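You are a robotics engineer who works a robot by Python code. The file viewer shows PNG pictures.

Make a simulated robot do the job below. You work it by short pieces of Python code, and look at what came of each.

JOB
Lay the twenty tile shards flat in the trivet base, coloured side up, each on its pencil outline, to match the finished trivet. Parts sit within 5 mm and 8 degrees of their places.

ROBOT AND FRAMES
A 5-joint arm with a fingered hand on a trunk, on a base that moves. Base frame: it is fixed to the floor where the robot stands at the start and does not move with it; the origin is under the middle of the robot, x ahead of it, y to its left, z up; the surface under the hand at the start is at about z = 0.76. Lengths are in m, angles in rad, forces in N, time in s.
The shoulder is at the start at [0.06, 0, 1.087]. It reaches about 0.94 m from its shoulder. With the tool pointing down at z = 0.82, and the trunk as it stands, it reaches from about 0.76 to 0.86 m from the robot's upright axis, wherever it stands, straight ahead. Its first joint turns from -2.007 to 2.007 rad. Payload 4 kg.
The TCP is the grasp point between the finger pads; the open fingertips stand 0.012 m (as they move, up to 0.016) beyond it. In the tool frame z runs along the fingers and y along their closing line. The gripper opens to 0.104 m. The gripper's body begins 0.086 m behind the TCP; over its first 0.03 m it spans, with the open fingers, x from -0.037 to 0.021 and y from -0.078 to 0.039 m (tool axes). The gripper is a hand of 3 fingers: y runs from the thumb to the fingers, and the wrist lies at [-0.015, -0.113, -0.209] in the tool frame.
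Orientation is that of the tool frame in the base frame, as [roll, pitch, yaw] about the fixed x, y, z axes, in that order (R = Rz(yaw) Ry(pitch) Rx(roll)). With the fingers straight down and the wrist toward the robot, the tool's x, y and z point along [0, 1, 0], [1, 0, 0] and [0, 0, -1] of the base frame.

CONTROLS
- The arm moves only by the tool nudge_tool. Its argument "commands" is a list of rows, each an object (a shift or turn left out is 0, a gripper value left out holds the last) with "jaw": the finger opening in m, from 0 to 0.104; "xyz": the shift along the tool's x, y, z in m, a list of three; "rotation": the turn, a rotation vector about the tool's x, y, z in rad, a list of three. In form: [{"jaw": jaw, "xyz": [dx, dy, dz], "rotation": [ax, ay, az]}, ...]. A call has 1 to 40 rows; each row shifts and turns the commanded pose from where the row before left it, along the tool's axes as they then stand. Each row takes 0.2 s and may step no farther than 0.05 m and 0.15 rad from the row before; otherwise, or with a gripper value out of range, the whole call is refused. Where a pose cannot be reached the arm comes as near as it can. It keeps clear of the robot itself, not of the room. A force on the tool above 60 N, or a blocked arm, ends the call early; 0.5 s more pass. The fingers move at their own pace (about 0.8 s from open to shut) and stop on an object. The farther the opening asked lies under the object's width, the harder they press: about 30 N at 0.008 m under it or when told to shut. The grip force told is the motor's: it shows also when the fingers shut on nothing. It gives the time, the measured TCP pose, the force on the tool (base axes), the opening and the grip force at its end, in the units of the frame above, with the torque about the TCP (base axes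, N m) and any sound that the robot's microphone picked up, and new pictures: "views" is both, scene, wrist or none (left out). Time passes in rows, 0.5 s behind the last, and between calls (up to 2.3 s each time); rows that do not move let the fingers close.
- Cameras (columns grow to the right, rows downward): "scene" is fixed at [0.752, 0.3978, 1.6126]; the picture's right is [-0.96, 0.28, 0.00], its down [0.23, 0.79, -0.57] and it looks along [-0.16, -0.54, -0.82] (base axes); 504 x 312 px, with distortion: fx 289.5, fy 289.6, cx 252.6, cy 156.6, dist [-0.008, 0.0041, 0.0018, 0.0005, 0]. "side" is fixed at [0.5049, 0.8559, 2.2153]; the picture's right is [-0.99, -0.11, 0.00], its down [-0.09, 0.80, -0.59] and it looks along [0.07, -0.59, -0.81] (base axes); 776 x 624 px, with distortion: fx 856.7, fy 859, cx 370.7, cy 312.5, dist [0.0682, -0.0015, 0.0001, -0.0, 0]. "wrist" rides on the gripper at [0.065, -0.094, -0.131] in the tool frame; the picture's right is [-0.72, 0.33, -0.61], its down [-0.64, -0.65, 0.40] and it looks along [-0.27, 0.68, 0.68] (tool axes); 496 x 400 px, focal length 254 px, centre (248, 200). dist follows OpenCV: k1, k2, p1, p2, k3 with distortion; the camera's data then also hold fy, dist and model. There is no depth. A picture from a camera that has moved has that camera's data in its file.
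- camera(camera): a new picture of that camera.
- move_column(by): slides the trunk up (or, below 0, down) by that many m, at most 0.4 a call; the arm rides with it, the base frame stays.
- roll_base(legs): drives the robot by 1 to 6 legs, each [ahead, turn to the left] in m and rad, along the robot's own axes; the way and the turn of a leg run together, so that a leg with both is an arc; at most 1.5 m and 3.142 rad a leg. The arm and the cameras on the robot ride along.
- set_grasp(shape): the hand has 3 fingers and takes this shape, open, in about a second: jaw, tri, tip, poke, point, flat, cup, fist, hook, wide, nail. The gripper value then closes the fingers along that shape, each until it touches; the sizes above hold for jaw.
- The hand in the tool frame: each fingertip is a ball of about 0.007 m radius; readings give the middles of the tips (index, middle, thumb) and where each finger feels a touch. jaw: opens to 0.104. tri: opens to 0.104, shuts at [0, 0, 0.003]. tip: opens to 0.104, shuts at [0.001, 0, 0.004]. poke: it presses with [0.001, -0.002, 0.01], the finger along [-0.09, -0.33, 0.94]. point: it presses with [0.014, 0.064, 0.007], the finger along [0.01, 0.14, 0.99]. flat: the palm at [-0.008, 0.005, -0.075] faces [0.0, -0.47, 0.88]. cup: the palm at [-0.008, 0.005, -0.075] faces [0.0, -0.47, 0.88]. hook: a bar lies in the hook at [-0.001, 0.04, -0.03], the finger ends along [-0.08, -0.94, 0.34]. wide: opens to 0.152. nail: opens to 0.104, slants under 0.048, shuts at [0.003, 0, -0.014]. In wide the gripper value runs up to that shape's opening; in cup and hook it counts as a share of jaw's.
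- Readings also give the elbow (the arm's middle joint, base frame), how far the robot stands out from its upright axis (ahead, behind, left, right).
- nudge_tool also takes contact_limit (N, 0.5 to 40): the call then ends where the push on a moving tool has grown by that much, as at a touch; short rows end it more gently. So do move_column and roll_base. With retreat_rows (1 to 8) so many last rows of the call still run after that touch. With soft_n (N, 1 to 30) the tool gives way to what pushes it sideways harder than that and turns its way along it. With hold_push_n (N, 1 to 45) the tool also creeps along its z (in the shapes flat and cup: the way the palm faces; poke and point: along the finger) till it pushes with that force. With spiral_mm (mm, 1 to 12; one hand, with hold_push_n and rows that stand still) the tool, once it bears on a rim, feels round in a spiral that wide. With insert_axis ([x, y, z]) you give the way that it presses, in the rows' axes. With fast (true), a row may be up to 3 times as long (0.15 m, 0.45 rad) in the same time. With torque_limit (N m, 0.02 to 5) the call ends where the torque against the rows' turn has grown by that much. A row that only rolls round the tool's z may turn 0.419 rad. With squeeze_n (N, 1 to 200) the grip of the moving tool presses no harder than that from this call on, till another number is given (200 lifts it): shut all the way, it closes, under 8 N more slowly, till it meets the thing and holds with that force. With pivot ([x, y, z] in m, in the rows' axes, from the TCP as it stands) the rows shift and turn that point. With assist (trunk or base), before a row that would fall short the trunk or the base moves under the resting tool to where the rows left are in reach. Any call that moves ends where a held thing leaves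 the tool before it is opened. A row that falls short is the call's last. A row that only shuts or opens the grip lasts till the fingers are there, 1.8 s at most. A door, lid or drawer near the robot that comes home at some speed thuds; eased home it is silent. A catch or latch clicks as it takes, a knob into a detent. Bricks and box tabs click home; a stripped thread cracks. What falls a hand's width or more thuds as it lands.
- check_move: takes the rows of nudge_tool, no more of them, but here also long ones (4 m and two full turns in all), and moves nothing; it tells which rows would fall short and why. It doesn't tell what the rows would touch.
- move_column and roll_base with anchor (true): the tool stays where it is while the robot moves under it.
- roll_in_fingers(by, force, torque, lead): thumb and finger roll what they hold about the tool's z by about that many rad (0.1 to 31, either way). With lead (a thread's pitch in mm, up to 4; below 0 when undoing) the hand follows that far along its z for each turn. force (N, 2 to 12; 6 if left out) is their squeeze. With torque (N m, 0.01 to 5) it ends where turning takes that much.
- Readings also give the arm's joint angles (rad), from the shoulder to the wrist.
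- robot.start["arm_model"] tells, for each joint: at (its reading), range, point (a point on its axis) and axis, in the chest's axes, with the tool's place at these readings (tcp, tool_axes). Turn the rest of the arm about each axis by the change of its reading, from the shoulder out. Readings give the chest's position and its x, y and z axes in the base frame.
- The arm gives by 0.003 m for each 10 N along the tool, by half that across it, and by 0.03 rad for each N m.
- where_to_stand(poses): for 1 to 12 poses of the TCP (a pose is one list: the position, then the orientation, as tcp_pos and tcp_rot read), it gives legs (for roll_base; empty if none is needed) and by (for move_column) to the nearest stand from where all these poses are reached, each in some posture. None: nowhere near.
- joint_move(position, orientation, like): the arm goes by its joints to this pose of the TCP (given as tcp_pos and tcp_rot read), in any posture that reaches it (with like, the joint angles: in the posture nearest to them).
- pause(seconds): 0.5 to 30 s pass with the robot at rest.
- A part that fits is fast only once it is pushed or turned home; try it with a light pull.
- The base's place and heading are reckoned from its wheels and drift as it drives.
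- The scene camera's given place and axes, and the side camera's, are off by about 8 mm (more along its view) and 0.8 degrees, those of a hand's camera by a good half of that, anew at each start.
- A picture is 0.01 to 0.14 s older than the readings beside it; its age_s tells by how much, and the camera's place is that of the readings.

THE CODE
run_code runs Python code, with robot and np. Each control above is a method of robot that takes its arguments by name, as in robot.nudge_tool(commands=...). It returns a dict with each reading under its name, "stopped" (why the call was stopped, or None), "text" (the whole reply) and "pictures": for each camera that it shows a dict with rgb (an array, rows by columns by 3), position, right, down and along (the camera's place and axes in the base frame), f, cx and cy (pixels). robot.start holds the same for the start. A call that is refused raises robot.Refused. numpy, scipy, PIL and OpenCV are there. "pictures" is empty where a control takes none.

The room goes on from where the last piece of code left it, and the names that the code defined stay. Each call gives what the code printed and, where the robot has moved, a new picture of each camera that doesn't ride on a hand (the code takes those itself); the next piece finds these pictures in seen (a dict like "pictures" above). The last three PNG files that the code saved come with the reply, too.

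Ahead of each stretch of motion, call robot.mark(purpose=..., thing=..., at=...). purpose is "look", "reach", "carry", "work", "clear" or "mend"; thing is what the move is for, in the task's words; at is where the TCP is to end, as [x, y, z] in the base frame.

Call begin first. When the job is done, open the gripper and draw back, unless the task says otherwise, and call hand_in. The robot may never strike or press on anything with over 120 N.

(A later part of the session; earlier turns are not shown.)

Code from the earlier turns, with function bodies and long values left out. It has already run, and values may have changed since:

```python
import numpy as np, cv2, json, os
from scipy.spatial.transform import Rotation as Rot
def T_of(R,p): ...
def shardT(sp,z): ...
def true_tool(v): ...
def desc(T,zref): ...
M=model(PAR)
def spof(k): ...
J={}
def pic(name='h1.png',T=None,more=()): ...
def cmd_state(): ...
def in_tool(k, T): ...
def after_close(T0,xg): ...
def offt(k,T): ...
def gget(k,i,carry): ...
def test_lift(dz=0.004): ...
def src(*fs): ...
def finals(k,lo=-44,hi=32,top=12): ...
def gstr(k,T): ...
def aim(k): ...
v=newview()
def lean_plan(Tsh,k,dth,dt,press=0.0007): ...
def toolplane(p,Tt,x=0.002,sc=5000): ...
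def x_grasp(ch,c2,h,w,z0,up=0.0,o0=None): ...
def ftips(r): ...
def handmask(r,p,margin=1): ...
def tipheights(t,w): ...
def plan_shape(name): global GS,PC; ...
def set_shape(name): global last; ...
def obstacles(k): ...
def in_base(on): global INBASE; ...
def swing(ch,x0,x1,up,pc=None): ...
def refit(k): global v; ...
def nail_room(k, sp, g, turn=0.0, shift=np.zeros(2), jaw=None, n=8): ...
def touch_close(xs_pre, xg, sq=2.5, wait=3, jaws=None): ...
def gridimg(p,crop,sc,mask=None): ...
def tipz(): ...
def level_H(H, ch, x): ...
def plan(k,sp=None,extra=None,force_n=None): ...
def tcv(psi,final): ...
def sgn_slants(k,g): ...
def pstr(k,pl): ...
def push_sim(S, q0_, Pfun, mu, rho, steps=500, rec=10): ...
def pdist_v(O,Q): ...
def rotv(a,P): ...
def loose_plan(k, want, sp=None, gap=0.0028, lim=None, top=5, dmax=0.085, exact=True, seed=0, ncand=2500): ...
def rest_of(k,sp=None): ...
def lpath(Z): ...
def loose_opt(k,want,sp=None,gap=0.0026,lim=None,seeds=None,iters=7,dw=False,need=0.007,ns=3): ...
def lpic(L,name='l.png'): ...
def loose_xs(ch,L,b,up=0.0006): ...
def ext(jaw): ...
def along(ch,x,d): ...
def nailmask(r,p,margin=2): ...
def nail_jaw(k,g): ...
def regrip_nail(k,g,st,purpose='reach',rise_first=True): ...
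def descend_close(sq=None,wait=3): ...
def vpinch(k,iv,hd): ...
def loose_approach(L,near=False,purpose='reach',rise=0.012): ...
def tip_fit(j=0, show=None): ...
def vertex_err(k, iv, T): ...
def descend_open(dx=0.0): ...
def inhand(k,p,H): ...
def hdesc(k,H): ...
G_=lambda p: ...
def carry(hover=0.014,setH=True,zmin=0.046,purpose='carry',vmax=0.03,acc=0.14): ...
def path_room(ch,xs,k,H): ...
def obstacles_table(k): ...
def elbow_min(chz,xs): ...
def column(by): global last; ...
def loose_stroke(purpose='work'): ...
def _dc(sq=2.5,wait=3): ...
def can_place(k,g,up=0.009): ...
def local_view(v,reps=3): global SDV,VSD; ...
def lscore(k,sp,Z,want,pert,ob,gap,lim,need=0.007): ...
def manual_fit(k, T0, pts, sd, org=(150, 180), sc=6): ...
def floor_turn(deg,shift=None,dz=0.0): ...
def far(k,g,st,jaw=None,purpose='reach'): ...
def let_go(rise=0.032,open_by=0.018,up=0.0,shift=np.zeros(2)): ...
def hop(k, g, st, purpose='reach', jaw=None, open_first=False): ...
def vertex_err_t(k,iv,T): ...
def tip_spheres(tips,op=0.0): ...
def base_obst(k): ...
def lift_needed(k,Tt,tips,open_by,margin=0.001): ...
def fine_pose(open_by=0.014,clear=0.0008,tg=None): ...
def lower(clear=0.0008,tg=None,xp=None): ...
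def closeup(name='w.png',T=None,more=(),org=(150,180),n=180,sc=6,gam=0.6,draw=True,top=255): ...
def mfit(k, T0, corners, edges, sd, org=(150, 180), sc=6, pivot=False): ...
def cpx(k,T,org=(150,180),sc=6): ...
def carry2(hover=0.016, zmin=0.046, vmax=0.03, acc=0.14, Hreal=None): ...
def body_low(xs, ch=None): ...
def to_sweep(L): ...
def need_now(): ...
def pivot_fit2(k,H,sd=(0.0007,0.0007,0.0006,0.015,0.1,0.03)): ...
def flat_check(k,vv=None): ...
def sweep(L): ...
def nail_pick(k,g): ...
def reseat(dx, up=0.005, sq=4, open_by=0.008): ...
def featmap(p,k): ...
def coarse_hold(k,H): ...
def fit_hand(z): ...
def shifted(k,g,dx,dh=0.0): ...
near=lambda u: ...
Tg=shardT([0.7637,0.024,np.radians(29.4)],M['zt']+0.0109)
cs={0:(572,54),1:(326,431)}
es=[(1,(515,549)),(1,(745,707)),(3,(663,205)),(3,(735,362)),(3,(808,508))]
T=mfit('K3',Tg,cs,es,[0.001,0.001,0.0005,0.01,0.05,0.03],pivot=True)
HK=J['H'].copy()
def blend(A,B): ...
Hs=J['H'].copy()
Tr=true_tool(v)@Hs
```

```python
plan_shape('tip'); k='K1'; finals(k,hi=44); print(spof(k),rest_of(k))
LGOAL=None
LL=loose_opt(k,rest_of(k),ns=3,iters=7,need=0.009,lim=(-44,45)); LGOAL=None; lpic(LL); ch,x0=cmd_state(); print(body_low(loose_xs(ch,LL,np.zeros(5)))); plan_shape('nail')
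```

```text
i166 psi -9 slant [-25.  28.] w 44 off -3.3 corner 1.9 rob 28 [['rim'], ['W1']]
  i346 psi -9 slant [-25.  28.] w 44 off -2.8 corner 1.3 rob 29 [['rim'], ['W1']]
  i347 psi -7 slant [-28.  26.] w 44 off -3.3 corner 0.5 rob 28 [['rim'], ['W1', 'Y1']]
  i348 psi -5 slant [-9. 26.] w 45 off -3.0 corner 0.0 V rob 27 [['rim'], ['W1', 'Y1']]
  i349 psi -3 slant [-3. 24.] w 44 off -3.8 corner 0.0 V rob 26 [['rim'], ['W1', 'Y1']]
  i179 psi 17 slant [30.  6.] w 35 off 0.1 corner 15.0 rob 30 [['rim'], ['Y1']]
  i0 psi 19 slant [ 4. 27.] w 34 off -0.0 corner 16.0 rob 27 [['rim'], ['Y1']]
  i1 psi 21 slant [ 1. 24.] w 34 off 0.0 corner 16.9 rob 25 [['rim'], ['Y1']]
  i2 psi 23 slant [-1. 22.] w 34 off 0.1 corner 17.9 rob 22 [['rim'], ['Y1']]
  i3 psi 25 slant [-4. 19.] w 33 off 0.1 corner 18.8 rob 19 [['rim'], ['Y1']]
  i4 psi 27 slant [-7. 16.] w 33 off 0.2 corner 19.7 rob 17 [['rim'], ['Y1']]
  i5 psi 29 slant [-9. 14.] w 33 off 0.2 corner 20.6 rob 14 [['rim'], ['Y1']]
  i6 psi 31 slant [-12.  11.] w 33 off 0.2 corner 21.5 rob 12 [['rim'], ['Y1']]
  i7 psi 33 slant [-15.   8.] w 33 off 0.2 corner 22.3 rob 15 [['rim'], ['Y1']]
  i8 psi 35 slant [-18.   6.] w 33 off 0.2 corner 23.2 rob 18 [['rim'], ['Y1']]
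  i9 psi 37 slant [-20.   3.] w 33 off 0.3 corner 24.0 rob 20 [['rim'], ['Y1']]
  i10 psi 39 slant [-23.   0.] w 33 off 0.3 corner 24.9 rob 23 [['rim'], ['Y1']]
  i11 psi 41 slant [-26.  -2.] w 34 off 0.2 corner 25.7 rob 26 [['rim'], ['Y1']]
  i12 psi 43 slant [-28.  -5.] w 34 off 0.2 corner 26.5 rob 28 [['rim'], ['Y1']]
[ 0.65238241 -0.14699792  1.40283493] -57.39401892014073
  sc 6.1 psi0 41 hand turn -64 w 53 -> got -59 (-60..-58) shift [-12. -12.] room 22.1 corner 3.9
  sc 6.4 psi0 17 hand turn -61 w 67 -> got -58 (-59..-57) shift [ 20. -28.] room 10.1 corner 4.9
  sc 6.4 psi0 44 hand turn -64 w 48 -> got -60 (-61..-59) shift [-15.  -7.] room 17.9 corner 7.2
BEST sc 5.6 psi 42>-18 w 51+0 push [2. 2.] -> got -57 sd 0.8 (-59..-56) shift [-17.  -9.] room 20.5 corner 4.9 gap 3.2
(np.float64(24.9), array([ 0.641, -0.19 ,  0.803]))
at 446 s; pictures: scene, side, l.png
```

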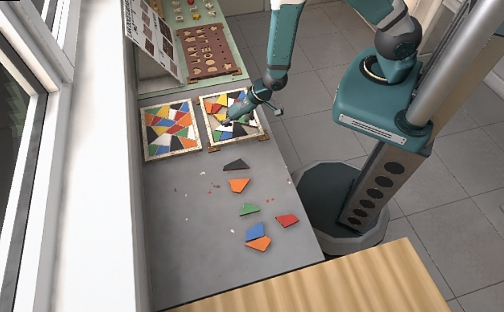

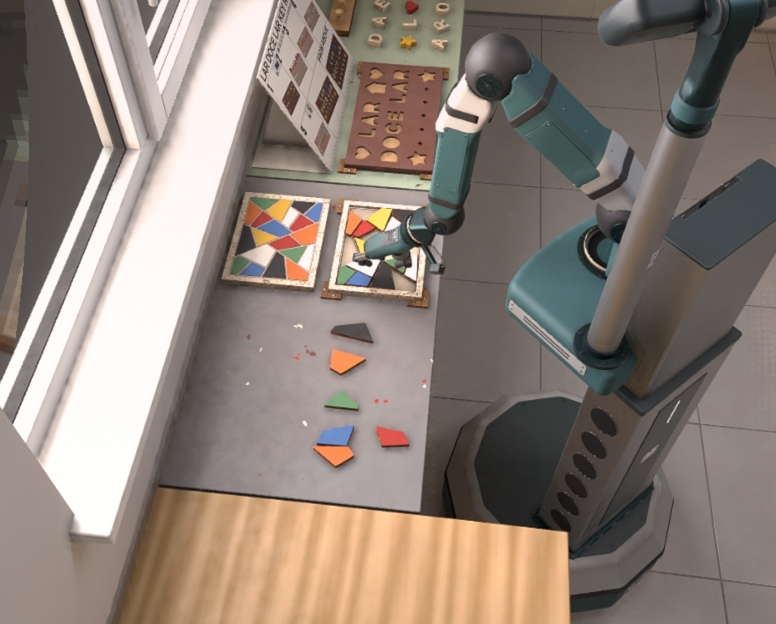

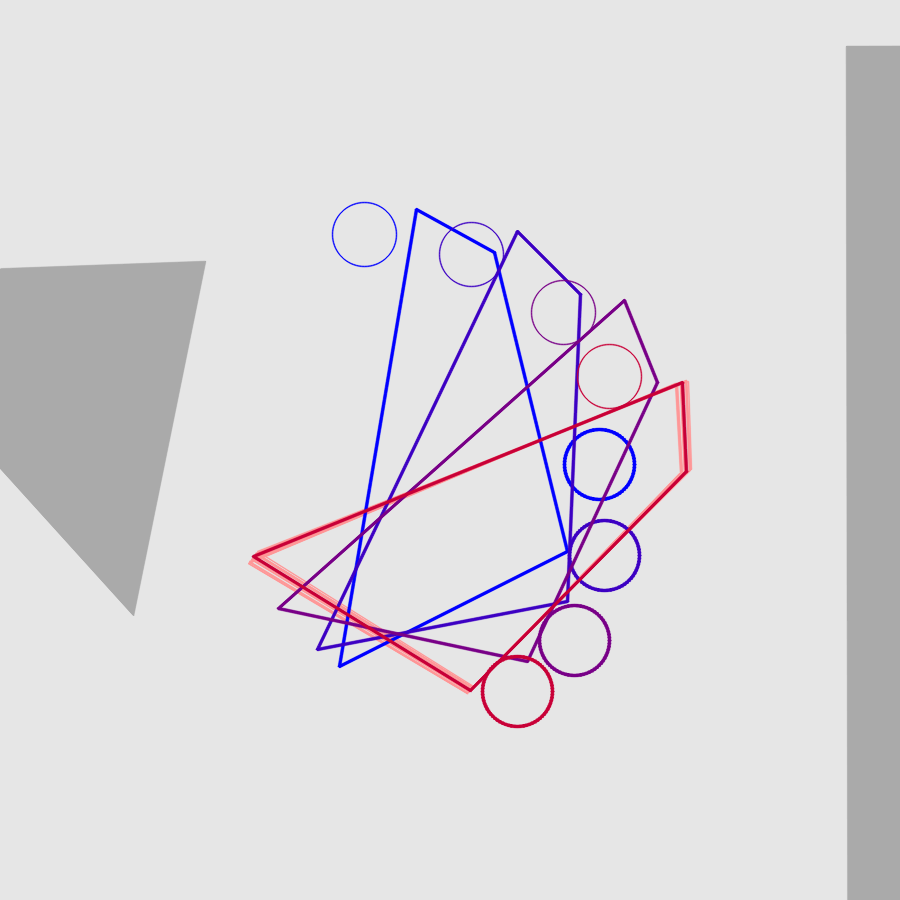

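```python
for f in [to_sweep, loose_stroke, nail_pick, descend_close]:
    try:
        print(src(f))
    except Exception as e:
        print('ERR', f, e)
print({k:(v_ if not hasattr(v_,'shape') or np.size(v_)<12 else '...') for k,v_ in LL.items()})
```

```text
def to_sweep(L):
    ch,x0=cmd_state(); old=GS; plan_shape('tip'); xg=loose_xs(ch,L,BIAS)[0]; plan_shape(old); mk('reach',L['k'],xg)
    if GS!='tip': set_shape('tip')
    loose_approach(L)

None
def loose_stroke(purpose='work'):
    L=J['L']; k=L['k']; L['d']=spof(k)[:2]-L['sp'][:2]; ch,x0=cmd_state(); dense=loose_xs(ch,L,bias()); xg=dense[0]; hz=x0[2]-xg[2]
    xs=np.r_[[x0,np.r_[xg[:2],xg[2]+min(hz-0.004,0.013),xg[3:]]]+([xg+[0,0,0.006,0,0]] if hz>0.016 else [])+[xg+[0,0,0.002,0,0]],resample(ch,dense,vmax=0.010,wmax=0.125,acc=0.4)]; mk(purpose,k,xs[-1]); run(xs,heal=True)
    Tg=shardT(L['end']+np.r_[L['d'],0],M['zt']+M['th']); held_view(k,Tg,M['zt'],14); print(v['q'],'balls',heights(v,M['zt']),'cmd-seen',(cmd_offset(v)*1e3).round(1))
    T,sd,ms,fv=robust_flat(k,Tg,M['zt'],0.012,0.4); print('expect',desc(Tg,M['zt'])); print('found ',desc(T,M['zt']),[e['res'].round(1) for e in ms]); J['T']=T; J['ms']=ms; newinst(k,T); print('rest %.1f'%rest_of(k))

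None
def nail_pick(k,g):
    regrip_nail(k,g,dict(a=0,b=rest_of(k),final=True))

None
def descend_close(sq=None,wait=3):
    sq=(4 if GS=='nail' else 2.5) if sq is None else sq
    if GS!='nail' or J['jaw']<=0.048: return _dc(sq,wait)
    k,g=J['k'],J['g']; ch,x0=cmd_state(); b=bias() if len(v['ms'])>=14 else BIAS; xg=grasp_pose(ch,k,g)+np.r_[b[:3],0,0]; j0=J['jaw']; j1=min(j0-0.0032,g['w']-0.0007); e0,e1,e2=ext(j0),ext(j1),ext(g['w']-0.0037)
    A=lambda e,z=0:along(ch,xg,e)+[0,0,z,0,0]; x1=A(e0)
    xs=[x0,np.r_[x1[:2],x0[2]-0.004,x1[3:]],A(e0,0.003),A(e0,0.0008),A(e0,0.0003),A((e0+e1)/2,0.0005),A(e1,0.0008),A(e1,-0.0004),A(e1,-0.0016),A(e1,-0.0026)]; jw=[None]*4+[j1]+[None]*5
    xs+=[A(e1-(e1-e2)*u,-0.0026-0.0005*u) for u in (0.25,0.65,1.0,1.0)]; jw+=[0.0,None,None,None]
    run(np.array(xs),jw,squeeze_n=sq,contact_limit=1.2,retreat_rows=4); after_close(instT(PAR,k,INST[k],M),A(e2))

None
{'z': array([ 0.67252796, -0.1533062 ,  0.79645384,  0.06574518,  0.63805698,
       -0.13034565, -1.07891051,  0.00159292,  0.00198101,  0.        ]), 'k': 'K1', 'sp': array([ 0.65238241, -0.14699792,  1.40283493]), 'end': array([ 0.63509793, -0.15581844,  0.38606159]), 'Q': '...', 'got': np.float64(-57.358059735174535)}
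at 446 s; pictures: none, as the robot has not moved
```

```python
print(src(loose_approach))
to_sweep(LL)
closeup(top=200,gam=0.7)
```

```text
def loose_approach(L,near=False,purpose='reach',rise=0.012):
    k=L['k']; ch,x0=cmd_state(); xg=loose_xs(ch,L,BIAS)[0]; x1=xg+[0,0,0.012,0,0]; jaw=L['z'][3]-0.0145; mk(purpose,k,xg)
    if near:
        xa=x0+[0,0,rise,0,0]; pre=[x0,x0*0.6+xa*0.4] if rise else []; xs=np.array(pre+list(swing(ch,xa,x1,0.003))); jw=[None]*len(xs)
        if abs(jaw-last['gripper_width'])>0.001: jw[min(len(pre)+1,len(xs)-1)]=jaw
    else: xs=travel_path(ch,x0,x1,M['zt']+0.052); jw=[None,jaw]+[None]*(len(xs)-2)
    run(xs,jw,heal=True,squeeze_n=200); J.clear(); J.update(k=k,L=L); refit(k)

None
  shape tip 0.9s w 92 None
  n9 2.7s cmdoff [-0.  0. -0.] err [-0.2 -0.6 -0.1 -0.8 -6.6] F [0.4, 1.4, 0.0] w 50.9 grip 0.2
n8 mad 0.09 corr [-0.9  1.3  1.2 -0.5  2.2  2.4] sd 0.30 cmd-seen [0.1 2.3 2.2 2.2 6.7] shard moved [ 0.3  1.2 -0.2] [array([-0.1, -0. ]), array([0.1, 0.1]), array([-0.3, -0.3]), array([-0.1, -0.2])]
at 450 s; pictures: scene, side, w.png
```

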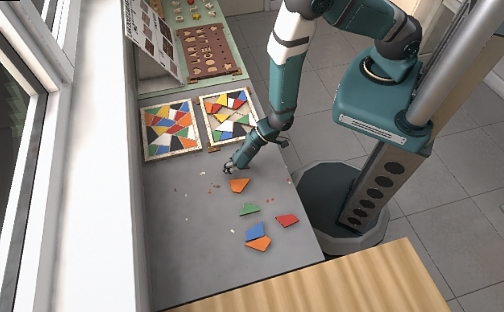

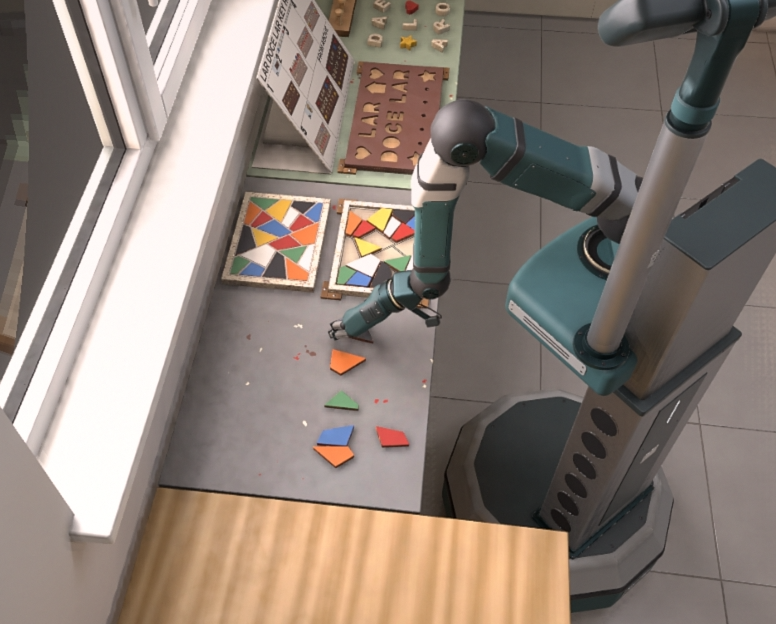

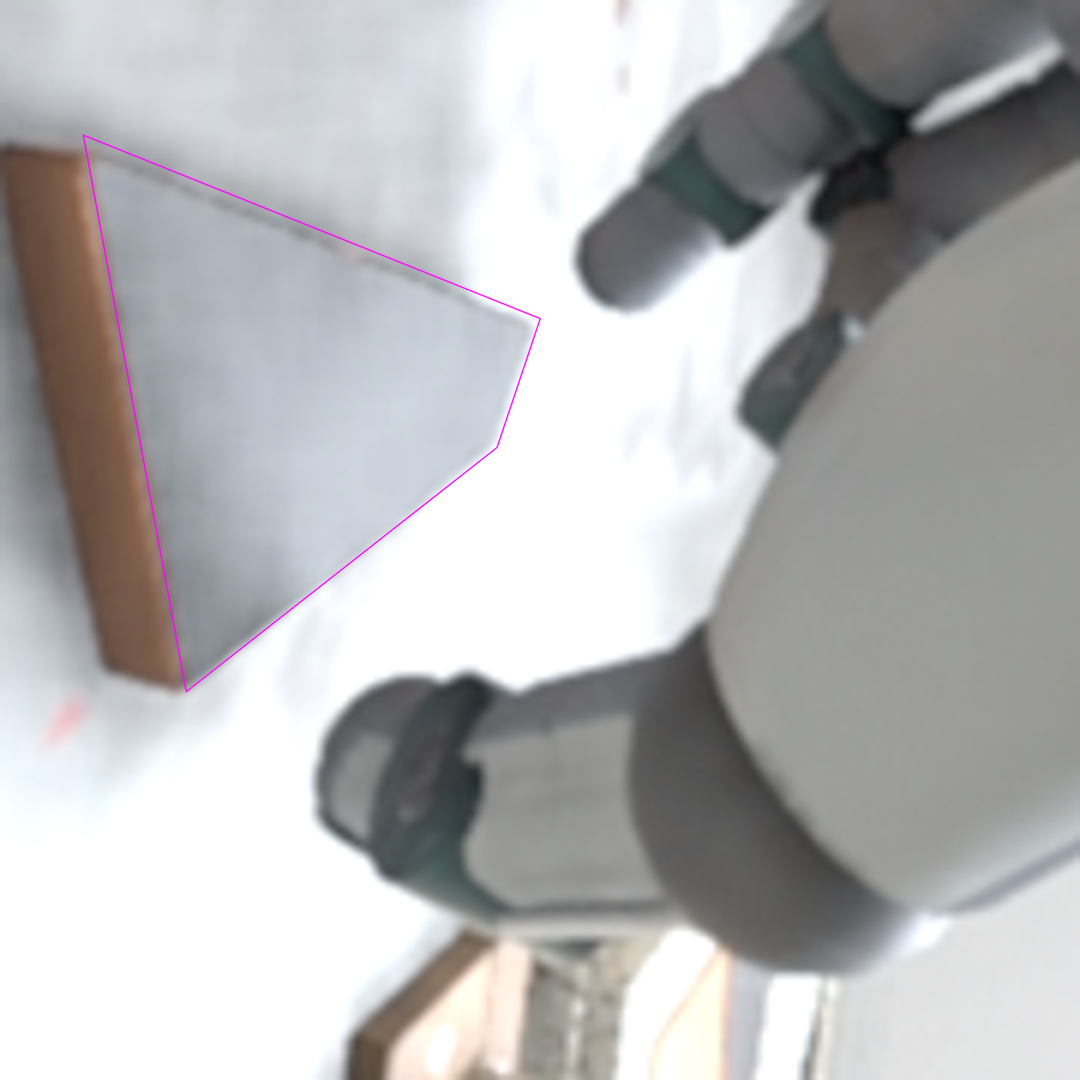

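```python
loose_stroke()
closeup(top=200,gam=0.7)
```

```text
n16 3.6s cmdoff [-0.  0. -0.] err [-0.4 -0.3 -0.2 -1.4 -0.4] F [0.3, -0.7, 0.2] w 50.8 grip 0.1
n17 mad 0.32 corr [ 0.2  0.3  0.7  2.9 -3.6 -1.9] sd 0.20 balls [8.4 9.1] cmd-seen [ 1.4 -0.5  1.   1.   5.9]
expect xy [ 635.4 -154.6] top 8.0 yaw 22.1 tilt(0.0,0.0)
found  xy [ 631.7 -148.3] top 8.0 yaw 24.6 tilt(-0.0,0.0) [array([-1.8, -0.2]), array([0., 0.]), array([-0., -0.])]
rest -1.6
at 454 s; pictures: scene, side, w.png
```

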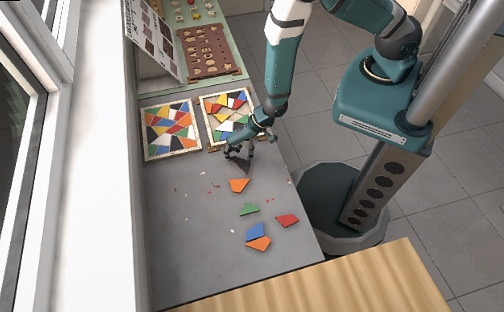

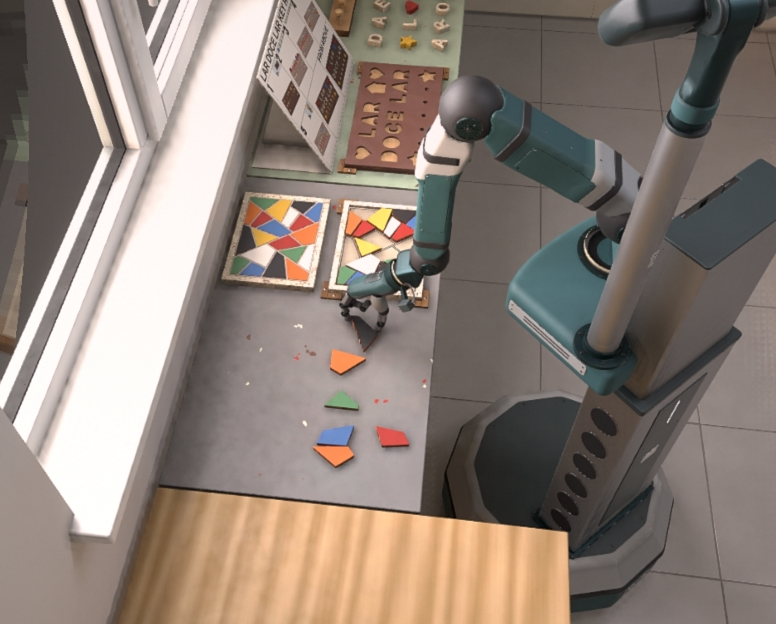

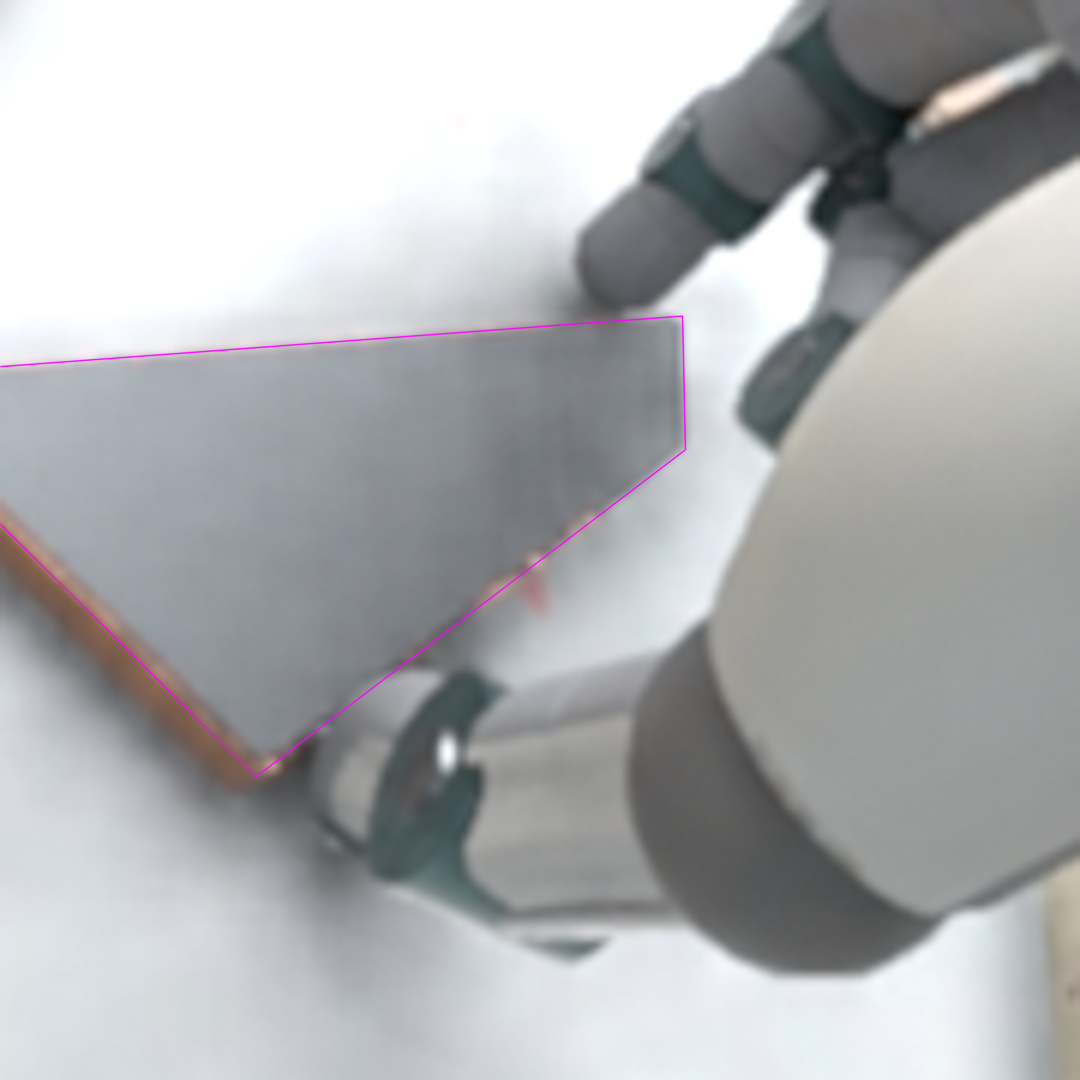

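```python
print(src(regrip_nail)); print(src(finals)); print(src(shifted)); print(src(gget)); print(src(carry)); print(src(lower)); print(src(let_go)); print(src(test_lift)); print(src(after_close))
plan_shape('nail'); finals('K1'); plan_shape('tip')
```

```text
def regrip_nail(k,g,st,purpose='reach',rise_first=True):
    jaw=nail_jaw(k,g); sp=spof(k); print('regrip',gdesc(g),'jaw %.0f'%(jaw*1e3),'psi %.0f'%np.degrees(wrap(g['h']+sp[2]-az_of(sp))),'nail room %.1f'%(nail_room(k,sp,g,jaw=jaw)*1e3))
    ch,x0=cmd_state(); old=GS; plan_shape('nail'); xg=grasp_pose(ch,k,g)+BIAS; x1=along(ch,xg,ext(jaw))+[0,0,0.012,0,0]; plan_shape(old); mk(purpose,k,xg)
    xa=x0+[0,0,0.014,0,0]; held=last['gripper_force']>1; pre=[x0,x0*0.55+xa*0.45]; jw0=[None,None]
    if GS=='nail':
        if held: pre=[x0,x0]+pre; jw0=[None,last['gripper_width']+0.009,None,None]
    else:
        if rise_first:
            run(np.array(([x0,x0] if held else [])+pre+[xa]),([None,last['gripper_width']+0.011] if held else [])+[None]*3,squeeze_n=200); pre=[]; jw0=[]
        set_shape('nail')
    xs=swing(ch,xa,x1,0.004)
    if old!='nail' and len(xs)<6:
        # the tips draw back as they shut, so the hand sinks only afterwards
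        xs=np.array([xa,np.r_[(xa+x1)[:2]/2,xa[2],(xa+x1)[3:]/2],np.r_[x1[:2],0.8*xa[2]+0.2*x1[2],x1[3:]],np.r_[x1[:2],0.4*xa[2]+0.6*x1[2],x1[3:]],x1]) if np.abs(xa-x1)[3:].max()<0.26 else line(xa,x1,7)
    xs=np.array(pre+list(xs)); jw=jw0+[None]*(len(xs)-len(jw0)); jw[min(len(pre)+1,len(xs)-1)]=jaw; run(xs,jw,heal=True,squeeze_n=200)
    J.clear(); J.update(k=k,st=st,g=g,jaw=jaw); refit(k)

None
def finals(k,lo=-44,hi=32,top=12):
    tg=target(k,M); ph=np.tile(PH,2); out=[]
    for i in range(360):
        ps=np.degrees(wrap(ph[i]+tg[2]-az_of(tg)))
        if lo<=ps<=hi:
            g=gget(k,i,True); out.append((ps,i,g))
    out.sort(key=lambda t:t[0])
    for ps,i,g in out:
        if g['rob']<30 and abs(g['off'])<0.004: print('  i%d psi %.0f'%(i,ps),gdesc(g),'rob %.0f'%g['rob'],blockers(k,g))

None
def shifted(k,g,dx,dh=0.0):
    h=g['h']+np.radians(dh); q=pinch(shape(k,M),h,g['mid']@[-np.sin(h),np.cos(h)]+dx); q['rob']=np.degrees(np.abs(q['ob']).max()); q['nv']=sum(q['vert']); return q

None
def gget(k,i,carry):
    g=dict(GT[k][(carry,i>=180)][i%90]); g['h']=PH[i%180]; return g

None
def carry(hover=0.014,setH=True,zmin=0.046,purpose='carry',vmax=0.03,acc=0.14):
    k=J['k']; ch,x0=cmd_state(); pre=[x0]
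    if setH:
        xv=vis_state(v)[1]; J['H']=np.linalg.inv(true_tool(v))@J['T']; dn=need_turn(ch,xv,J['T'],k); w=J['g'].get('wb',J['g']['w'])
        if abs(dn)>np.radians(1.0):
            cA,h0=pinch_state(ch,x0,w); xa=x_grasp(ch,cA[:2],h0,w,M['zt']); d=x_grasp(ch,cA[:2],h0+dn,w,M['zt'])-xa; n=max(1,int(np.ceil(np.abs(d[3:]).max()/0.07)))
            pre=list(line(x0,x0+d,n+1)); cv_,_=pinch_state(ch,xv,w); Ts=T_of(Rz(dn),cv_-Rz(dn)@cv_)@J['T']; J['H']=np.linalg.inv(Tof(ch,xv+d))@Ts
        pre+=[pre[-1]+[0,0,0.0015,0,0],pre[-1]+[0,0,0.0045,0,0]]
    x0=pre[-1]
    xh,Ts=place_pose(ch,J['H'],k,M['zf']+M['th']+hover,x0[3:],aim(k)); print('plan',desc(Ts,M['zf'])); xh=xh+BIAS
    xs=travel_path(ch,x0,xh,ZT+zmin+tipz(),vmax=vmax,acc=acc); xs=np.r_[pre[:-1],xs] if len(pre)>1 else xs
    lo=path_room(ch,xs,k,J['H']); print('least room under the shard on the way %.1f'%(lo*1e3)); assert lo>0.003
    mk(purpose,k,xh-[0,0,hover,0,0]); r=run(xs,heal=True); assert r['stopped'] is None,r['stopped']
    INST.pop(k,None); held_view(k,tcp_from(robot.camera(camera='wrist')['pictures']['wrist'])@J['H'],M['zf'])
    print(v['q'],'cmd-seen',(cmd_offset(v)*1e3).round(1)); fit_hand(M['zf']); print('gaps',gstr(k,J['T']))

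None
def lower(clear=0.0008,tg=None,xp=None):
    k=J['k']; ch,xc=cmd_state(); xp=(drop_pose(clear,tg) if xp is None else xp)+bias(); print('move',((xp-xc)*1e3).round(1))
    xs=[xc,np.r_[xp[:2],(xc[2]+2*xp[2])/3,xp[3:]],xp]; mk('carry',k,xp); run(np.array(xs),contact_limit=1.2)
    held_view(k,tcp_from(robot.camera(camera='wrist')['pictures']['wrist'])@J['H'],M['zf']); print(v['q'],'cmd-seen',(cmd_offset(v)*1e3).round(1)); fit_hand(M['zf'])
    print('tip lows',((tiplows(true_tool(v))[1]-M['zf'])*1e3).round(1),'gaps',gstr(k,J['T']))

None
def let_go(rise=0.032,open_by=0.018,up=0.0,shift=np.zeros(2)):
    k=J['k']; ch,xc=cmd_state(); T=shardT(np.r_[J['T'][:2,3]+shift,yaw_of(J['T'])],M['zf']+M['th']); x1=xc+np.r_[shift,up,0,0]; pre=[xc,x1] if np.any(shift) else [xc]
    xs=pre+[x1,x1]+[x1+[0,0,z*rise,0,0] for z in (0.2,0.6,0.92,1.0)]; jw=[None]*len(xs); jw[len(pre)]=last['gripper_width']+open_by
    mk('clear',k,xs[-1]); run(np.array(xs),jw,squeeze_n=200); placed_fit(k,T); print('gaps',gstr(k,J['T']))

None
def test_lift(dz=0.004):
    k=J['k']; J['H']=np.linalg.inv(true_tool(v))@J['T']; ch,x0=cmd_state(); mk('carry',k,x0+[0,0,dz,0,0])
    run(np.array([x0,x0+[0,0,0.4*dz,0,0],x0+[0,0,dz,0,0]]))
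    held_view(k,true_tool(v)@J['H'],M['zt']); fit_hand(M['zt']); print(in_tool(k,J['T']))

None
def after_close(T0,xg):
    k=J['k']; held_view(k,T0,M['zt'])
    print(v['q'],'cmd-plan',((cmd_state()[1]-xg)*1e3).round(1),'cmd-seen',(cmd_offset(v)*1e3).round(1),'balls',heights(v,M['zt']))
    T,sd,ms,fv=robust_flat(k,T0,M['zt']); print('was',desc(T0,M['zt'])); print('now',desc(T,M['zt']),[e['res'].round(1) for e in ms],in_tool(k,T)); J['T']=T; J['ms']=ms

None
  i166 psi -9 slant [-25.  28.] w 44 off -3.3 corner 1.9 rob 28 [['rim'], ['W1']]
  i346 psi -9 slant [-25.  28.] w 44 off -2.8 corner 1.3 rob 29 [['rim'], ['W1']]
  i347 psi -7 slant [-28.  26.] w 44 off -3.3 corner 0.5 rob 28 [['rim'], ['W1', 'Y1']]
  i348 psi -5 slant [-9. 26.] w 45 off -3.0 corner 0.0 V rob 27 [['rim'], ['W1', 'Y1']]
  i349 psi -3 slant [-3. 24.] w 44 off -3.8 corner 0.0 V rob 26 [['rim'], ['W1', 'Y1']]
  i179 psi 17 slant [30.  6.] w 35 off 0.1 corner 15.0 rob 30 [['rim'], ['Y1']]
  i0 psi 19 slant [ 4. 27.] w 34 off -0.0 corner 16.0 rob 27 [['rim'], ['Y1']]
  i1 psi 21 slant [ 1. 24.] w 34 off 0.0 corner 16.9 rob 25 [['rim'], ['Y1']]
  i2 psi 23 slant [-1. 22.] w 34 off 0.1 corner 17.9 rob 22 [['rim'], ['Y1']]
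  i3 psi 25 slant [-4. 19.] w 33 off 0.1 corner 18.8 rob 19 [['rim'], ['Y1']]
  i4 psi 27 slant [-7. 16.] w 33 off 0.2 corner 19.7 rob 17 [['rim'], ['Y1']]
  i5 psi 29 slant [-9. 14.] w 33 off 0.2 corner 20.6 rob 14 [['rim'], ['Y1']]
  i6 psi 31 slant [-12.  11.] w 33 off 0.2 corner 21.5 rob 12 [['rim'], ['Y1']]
at 454 s; pictures: none, as the robot has not moved
```

```python
gK=shifted('K1',gget('K1',6,True),+0.0007)
nail_pick('K1',gK)
closeup(top=200,gam=0.7)
```

```text
regrip slant [-12.  11.] w 33 off 0.9 corner 20.7 jaw 41 psi 32 nail room 28.0
  n2 0.8s cmdoff [-0. -1.  1.] err [ 0.1 -0.8 -0.5 -3.5 -3.9] F [0.6, -0.1, 0.0] w 50.8 grip 0.1
  shape nail 0.9s w 94 None
  n10 2.5s cmdoff [-0. -1.  1.] err [-0.6  0.   0.6 -1.9 -2.8] F [0.1, 0.1, -0.1] w 41.1 grip 0.1
n12 mad 0.15 corr [-1.3  2.   0.1 -0.1  3.   0.8] sd 0.24 cmd-seen [-0.2  1.6  1.4  2.4  7.1] shard moved [ 1.  -0.2 -0.2] [array([ 0.3, -0.4]), array([-0.2, -0. ]), array([0.5, 0.3]), array([-0.2, -0.4])]
at 458 s; pictures: scene, side, w.png
```

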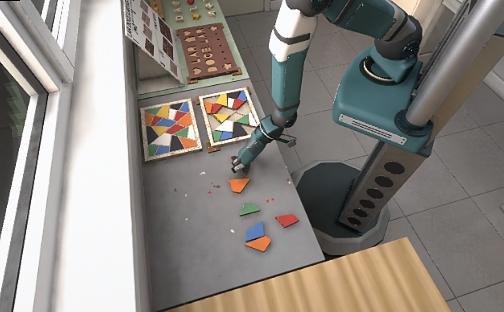

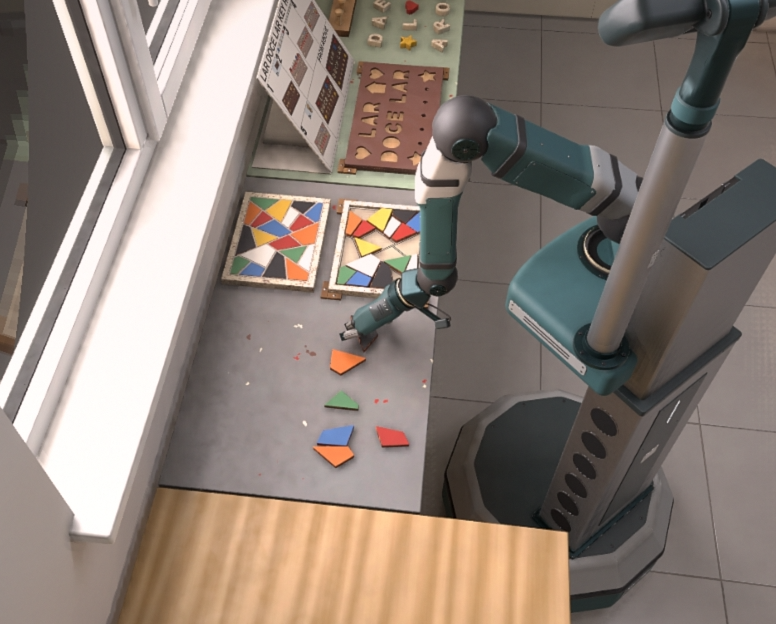

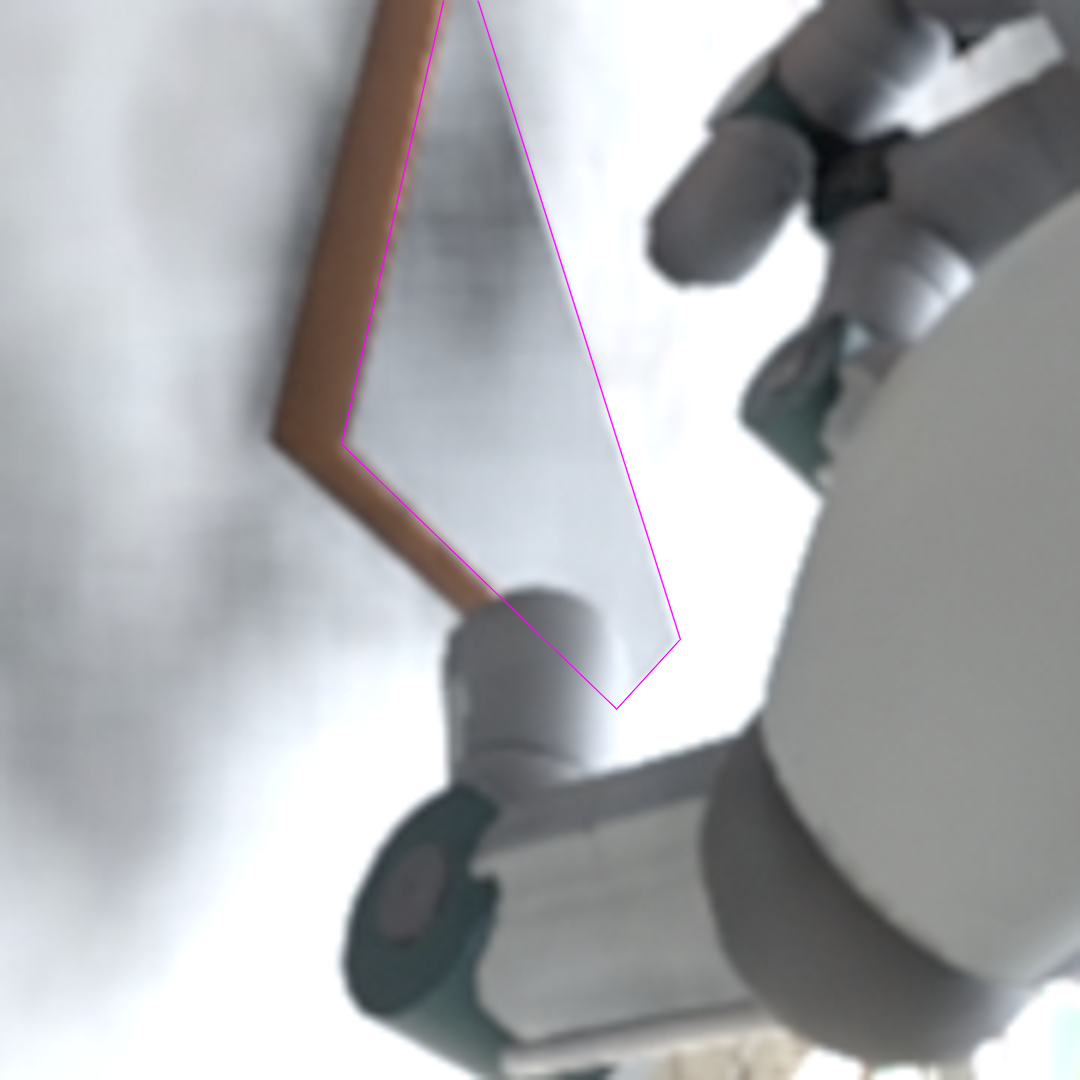

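```python
descend_close()
closeup(top=200,gam=0.7)
print('need',np.degrees(need_now()))
```

```text
n10 3.5s cmdoff [-0.  0. -0.] err [ 0.7  1.   1.1 -4.1 -1.8] F [0.5, -0.3, 1.1] w 29.1 grip 3.8
   >> mean force: [-0.3, -0.03, 0.8]
   >> touch: [[0.003, 0.0157, -0.0132], -, [0.0021, -0.0173, -0.0158]]
   >> a touch in row 6; it went on from row 7
n9 mad 0.07 corr [-1.7  0.7  1.2  0.9  2.1  0.8] sd 0.22 cmd-plan [ 0.   0.1 -1.5  0.1  0.5] cmd-seen [-0.1  1.1  1.1  5.1  8.8] balls [6.2 6.5]
was xy [ 632.7 -148.5] top 8.0 yaw 24.4 tilt(0.0,0.0)
now xy [ 632.7 -147.8] top 8.0 yaw 23.9 tilt(0.0,0.0) [array([ 0.3, -0.2]), array([-0. ,  0.1]), array([-0.1,  0.4])] slant [-13.  10.] off 0.1 w 33.0
need -46.999229751767786
at 461 s; pictures: scene, side, w.png
```

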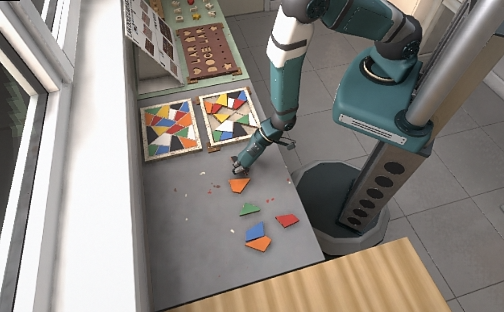

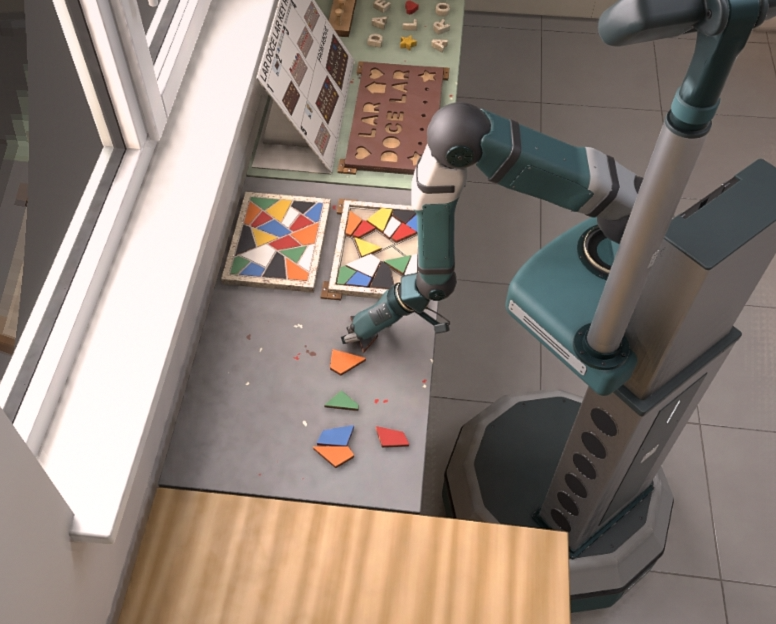

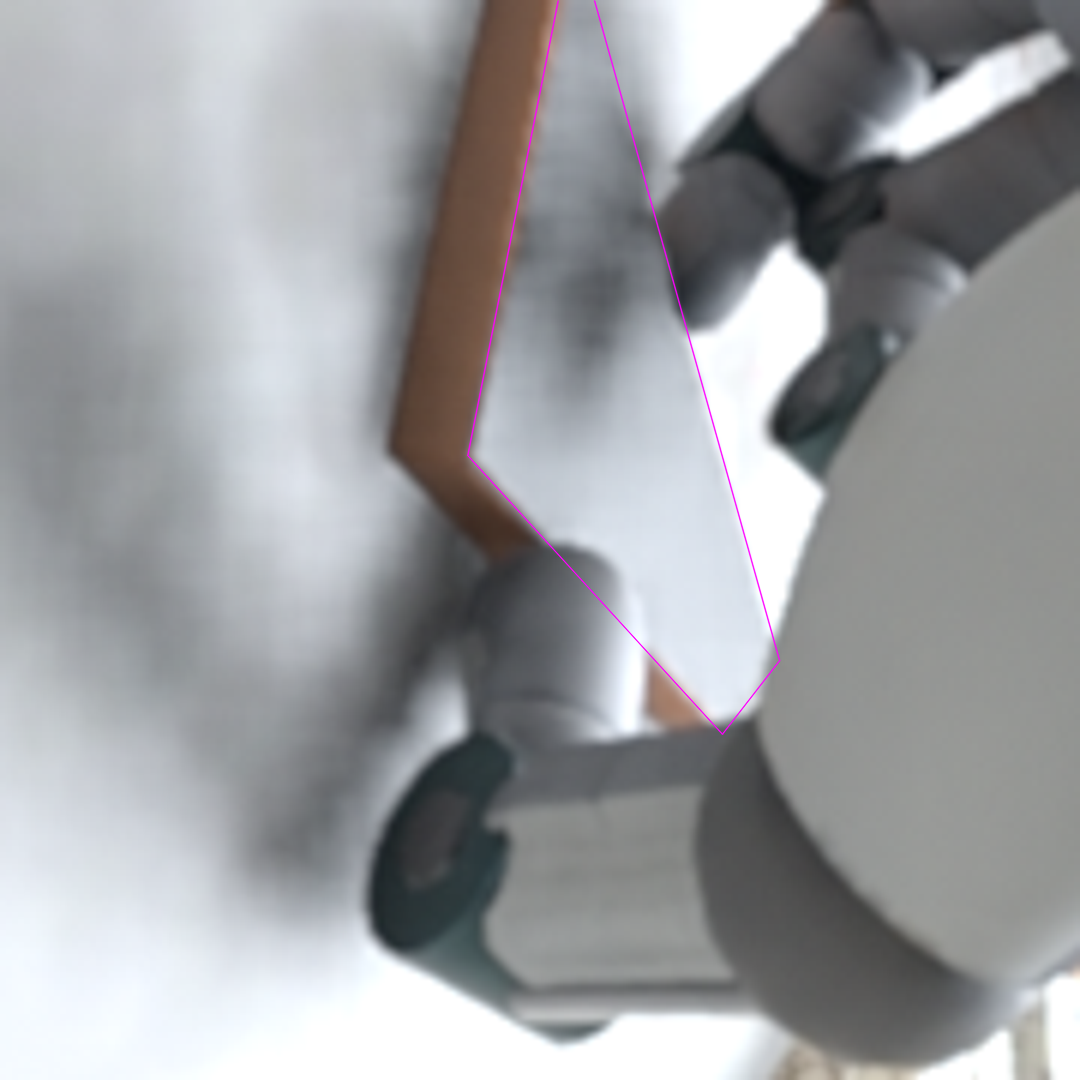

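```python
carry(hover=0.017)
closeup(top=200,gam=0.7)
```

```text
plan xy [ 688.6 -351.9] top 25.0 yaw 0.1 tilt(0.2,-0.7)
least room under the shard on the way 9.5
  n14 3.4s cmdoff [-0.  0. -0.] err [-0.8  0.4 -1.1 -4.  -0.7] F [0.0, -0.4, -0.6] w 28.9 grip 3.8
   >> touch: [[0.0026, 0.0158, -0.0143], -, [0.0029, -0.0177, -0.0146]]
n37 mad 0.39 corr [ 0.4  0.9 -1.2  5.5 -1.7  1.8] sd 0.07 cmd-seen [1.8 0.5 1.2 3.1 4.9]
coarse swing 0 twist 0.0
rigid xy [ 686.9 -352.1] top 25.2 yaw 0.5 tilt(0.0,-0.7)
fit   xy [ 686.6 -352.5] top 24.8 yaw 1.1 tilt(0.8,-1.7) [(0, [-0.1, 0.0]), (0, [0.0, -0.0]), (0, [0.0, -0.6])] low 15.2
off target [-1.7 -0.   1. ]
gaps {'G1': np.float64(1.9), 'Y1': np.float64(0.7), 'R1': np.float64(2.4), 'O1': np.float64(1.3), 'W1': np.float64(2.1), 'rimx': np.float64(3.9)}
at 465 s; pictures: scene, side, w.png
```

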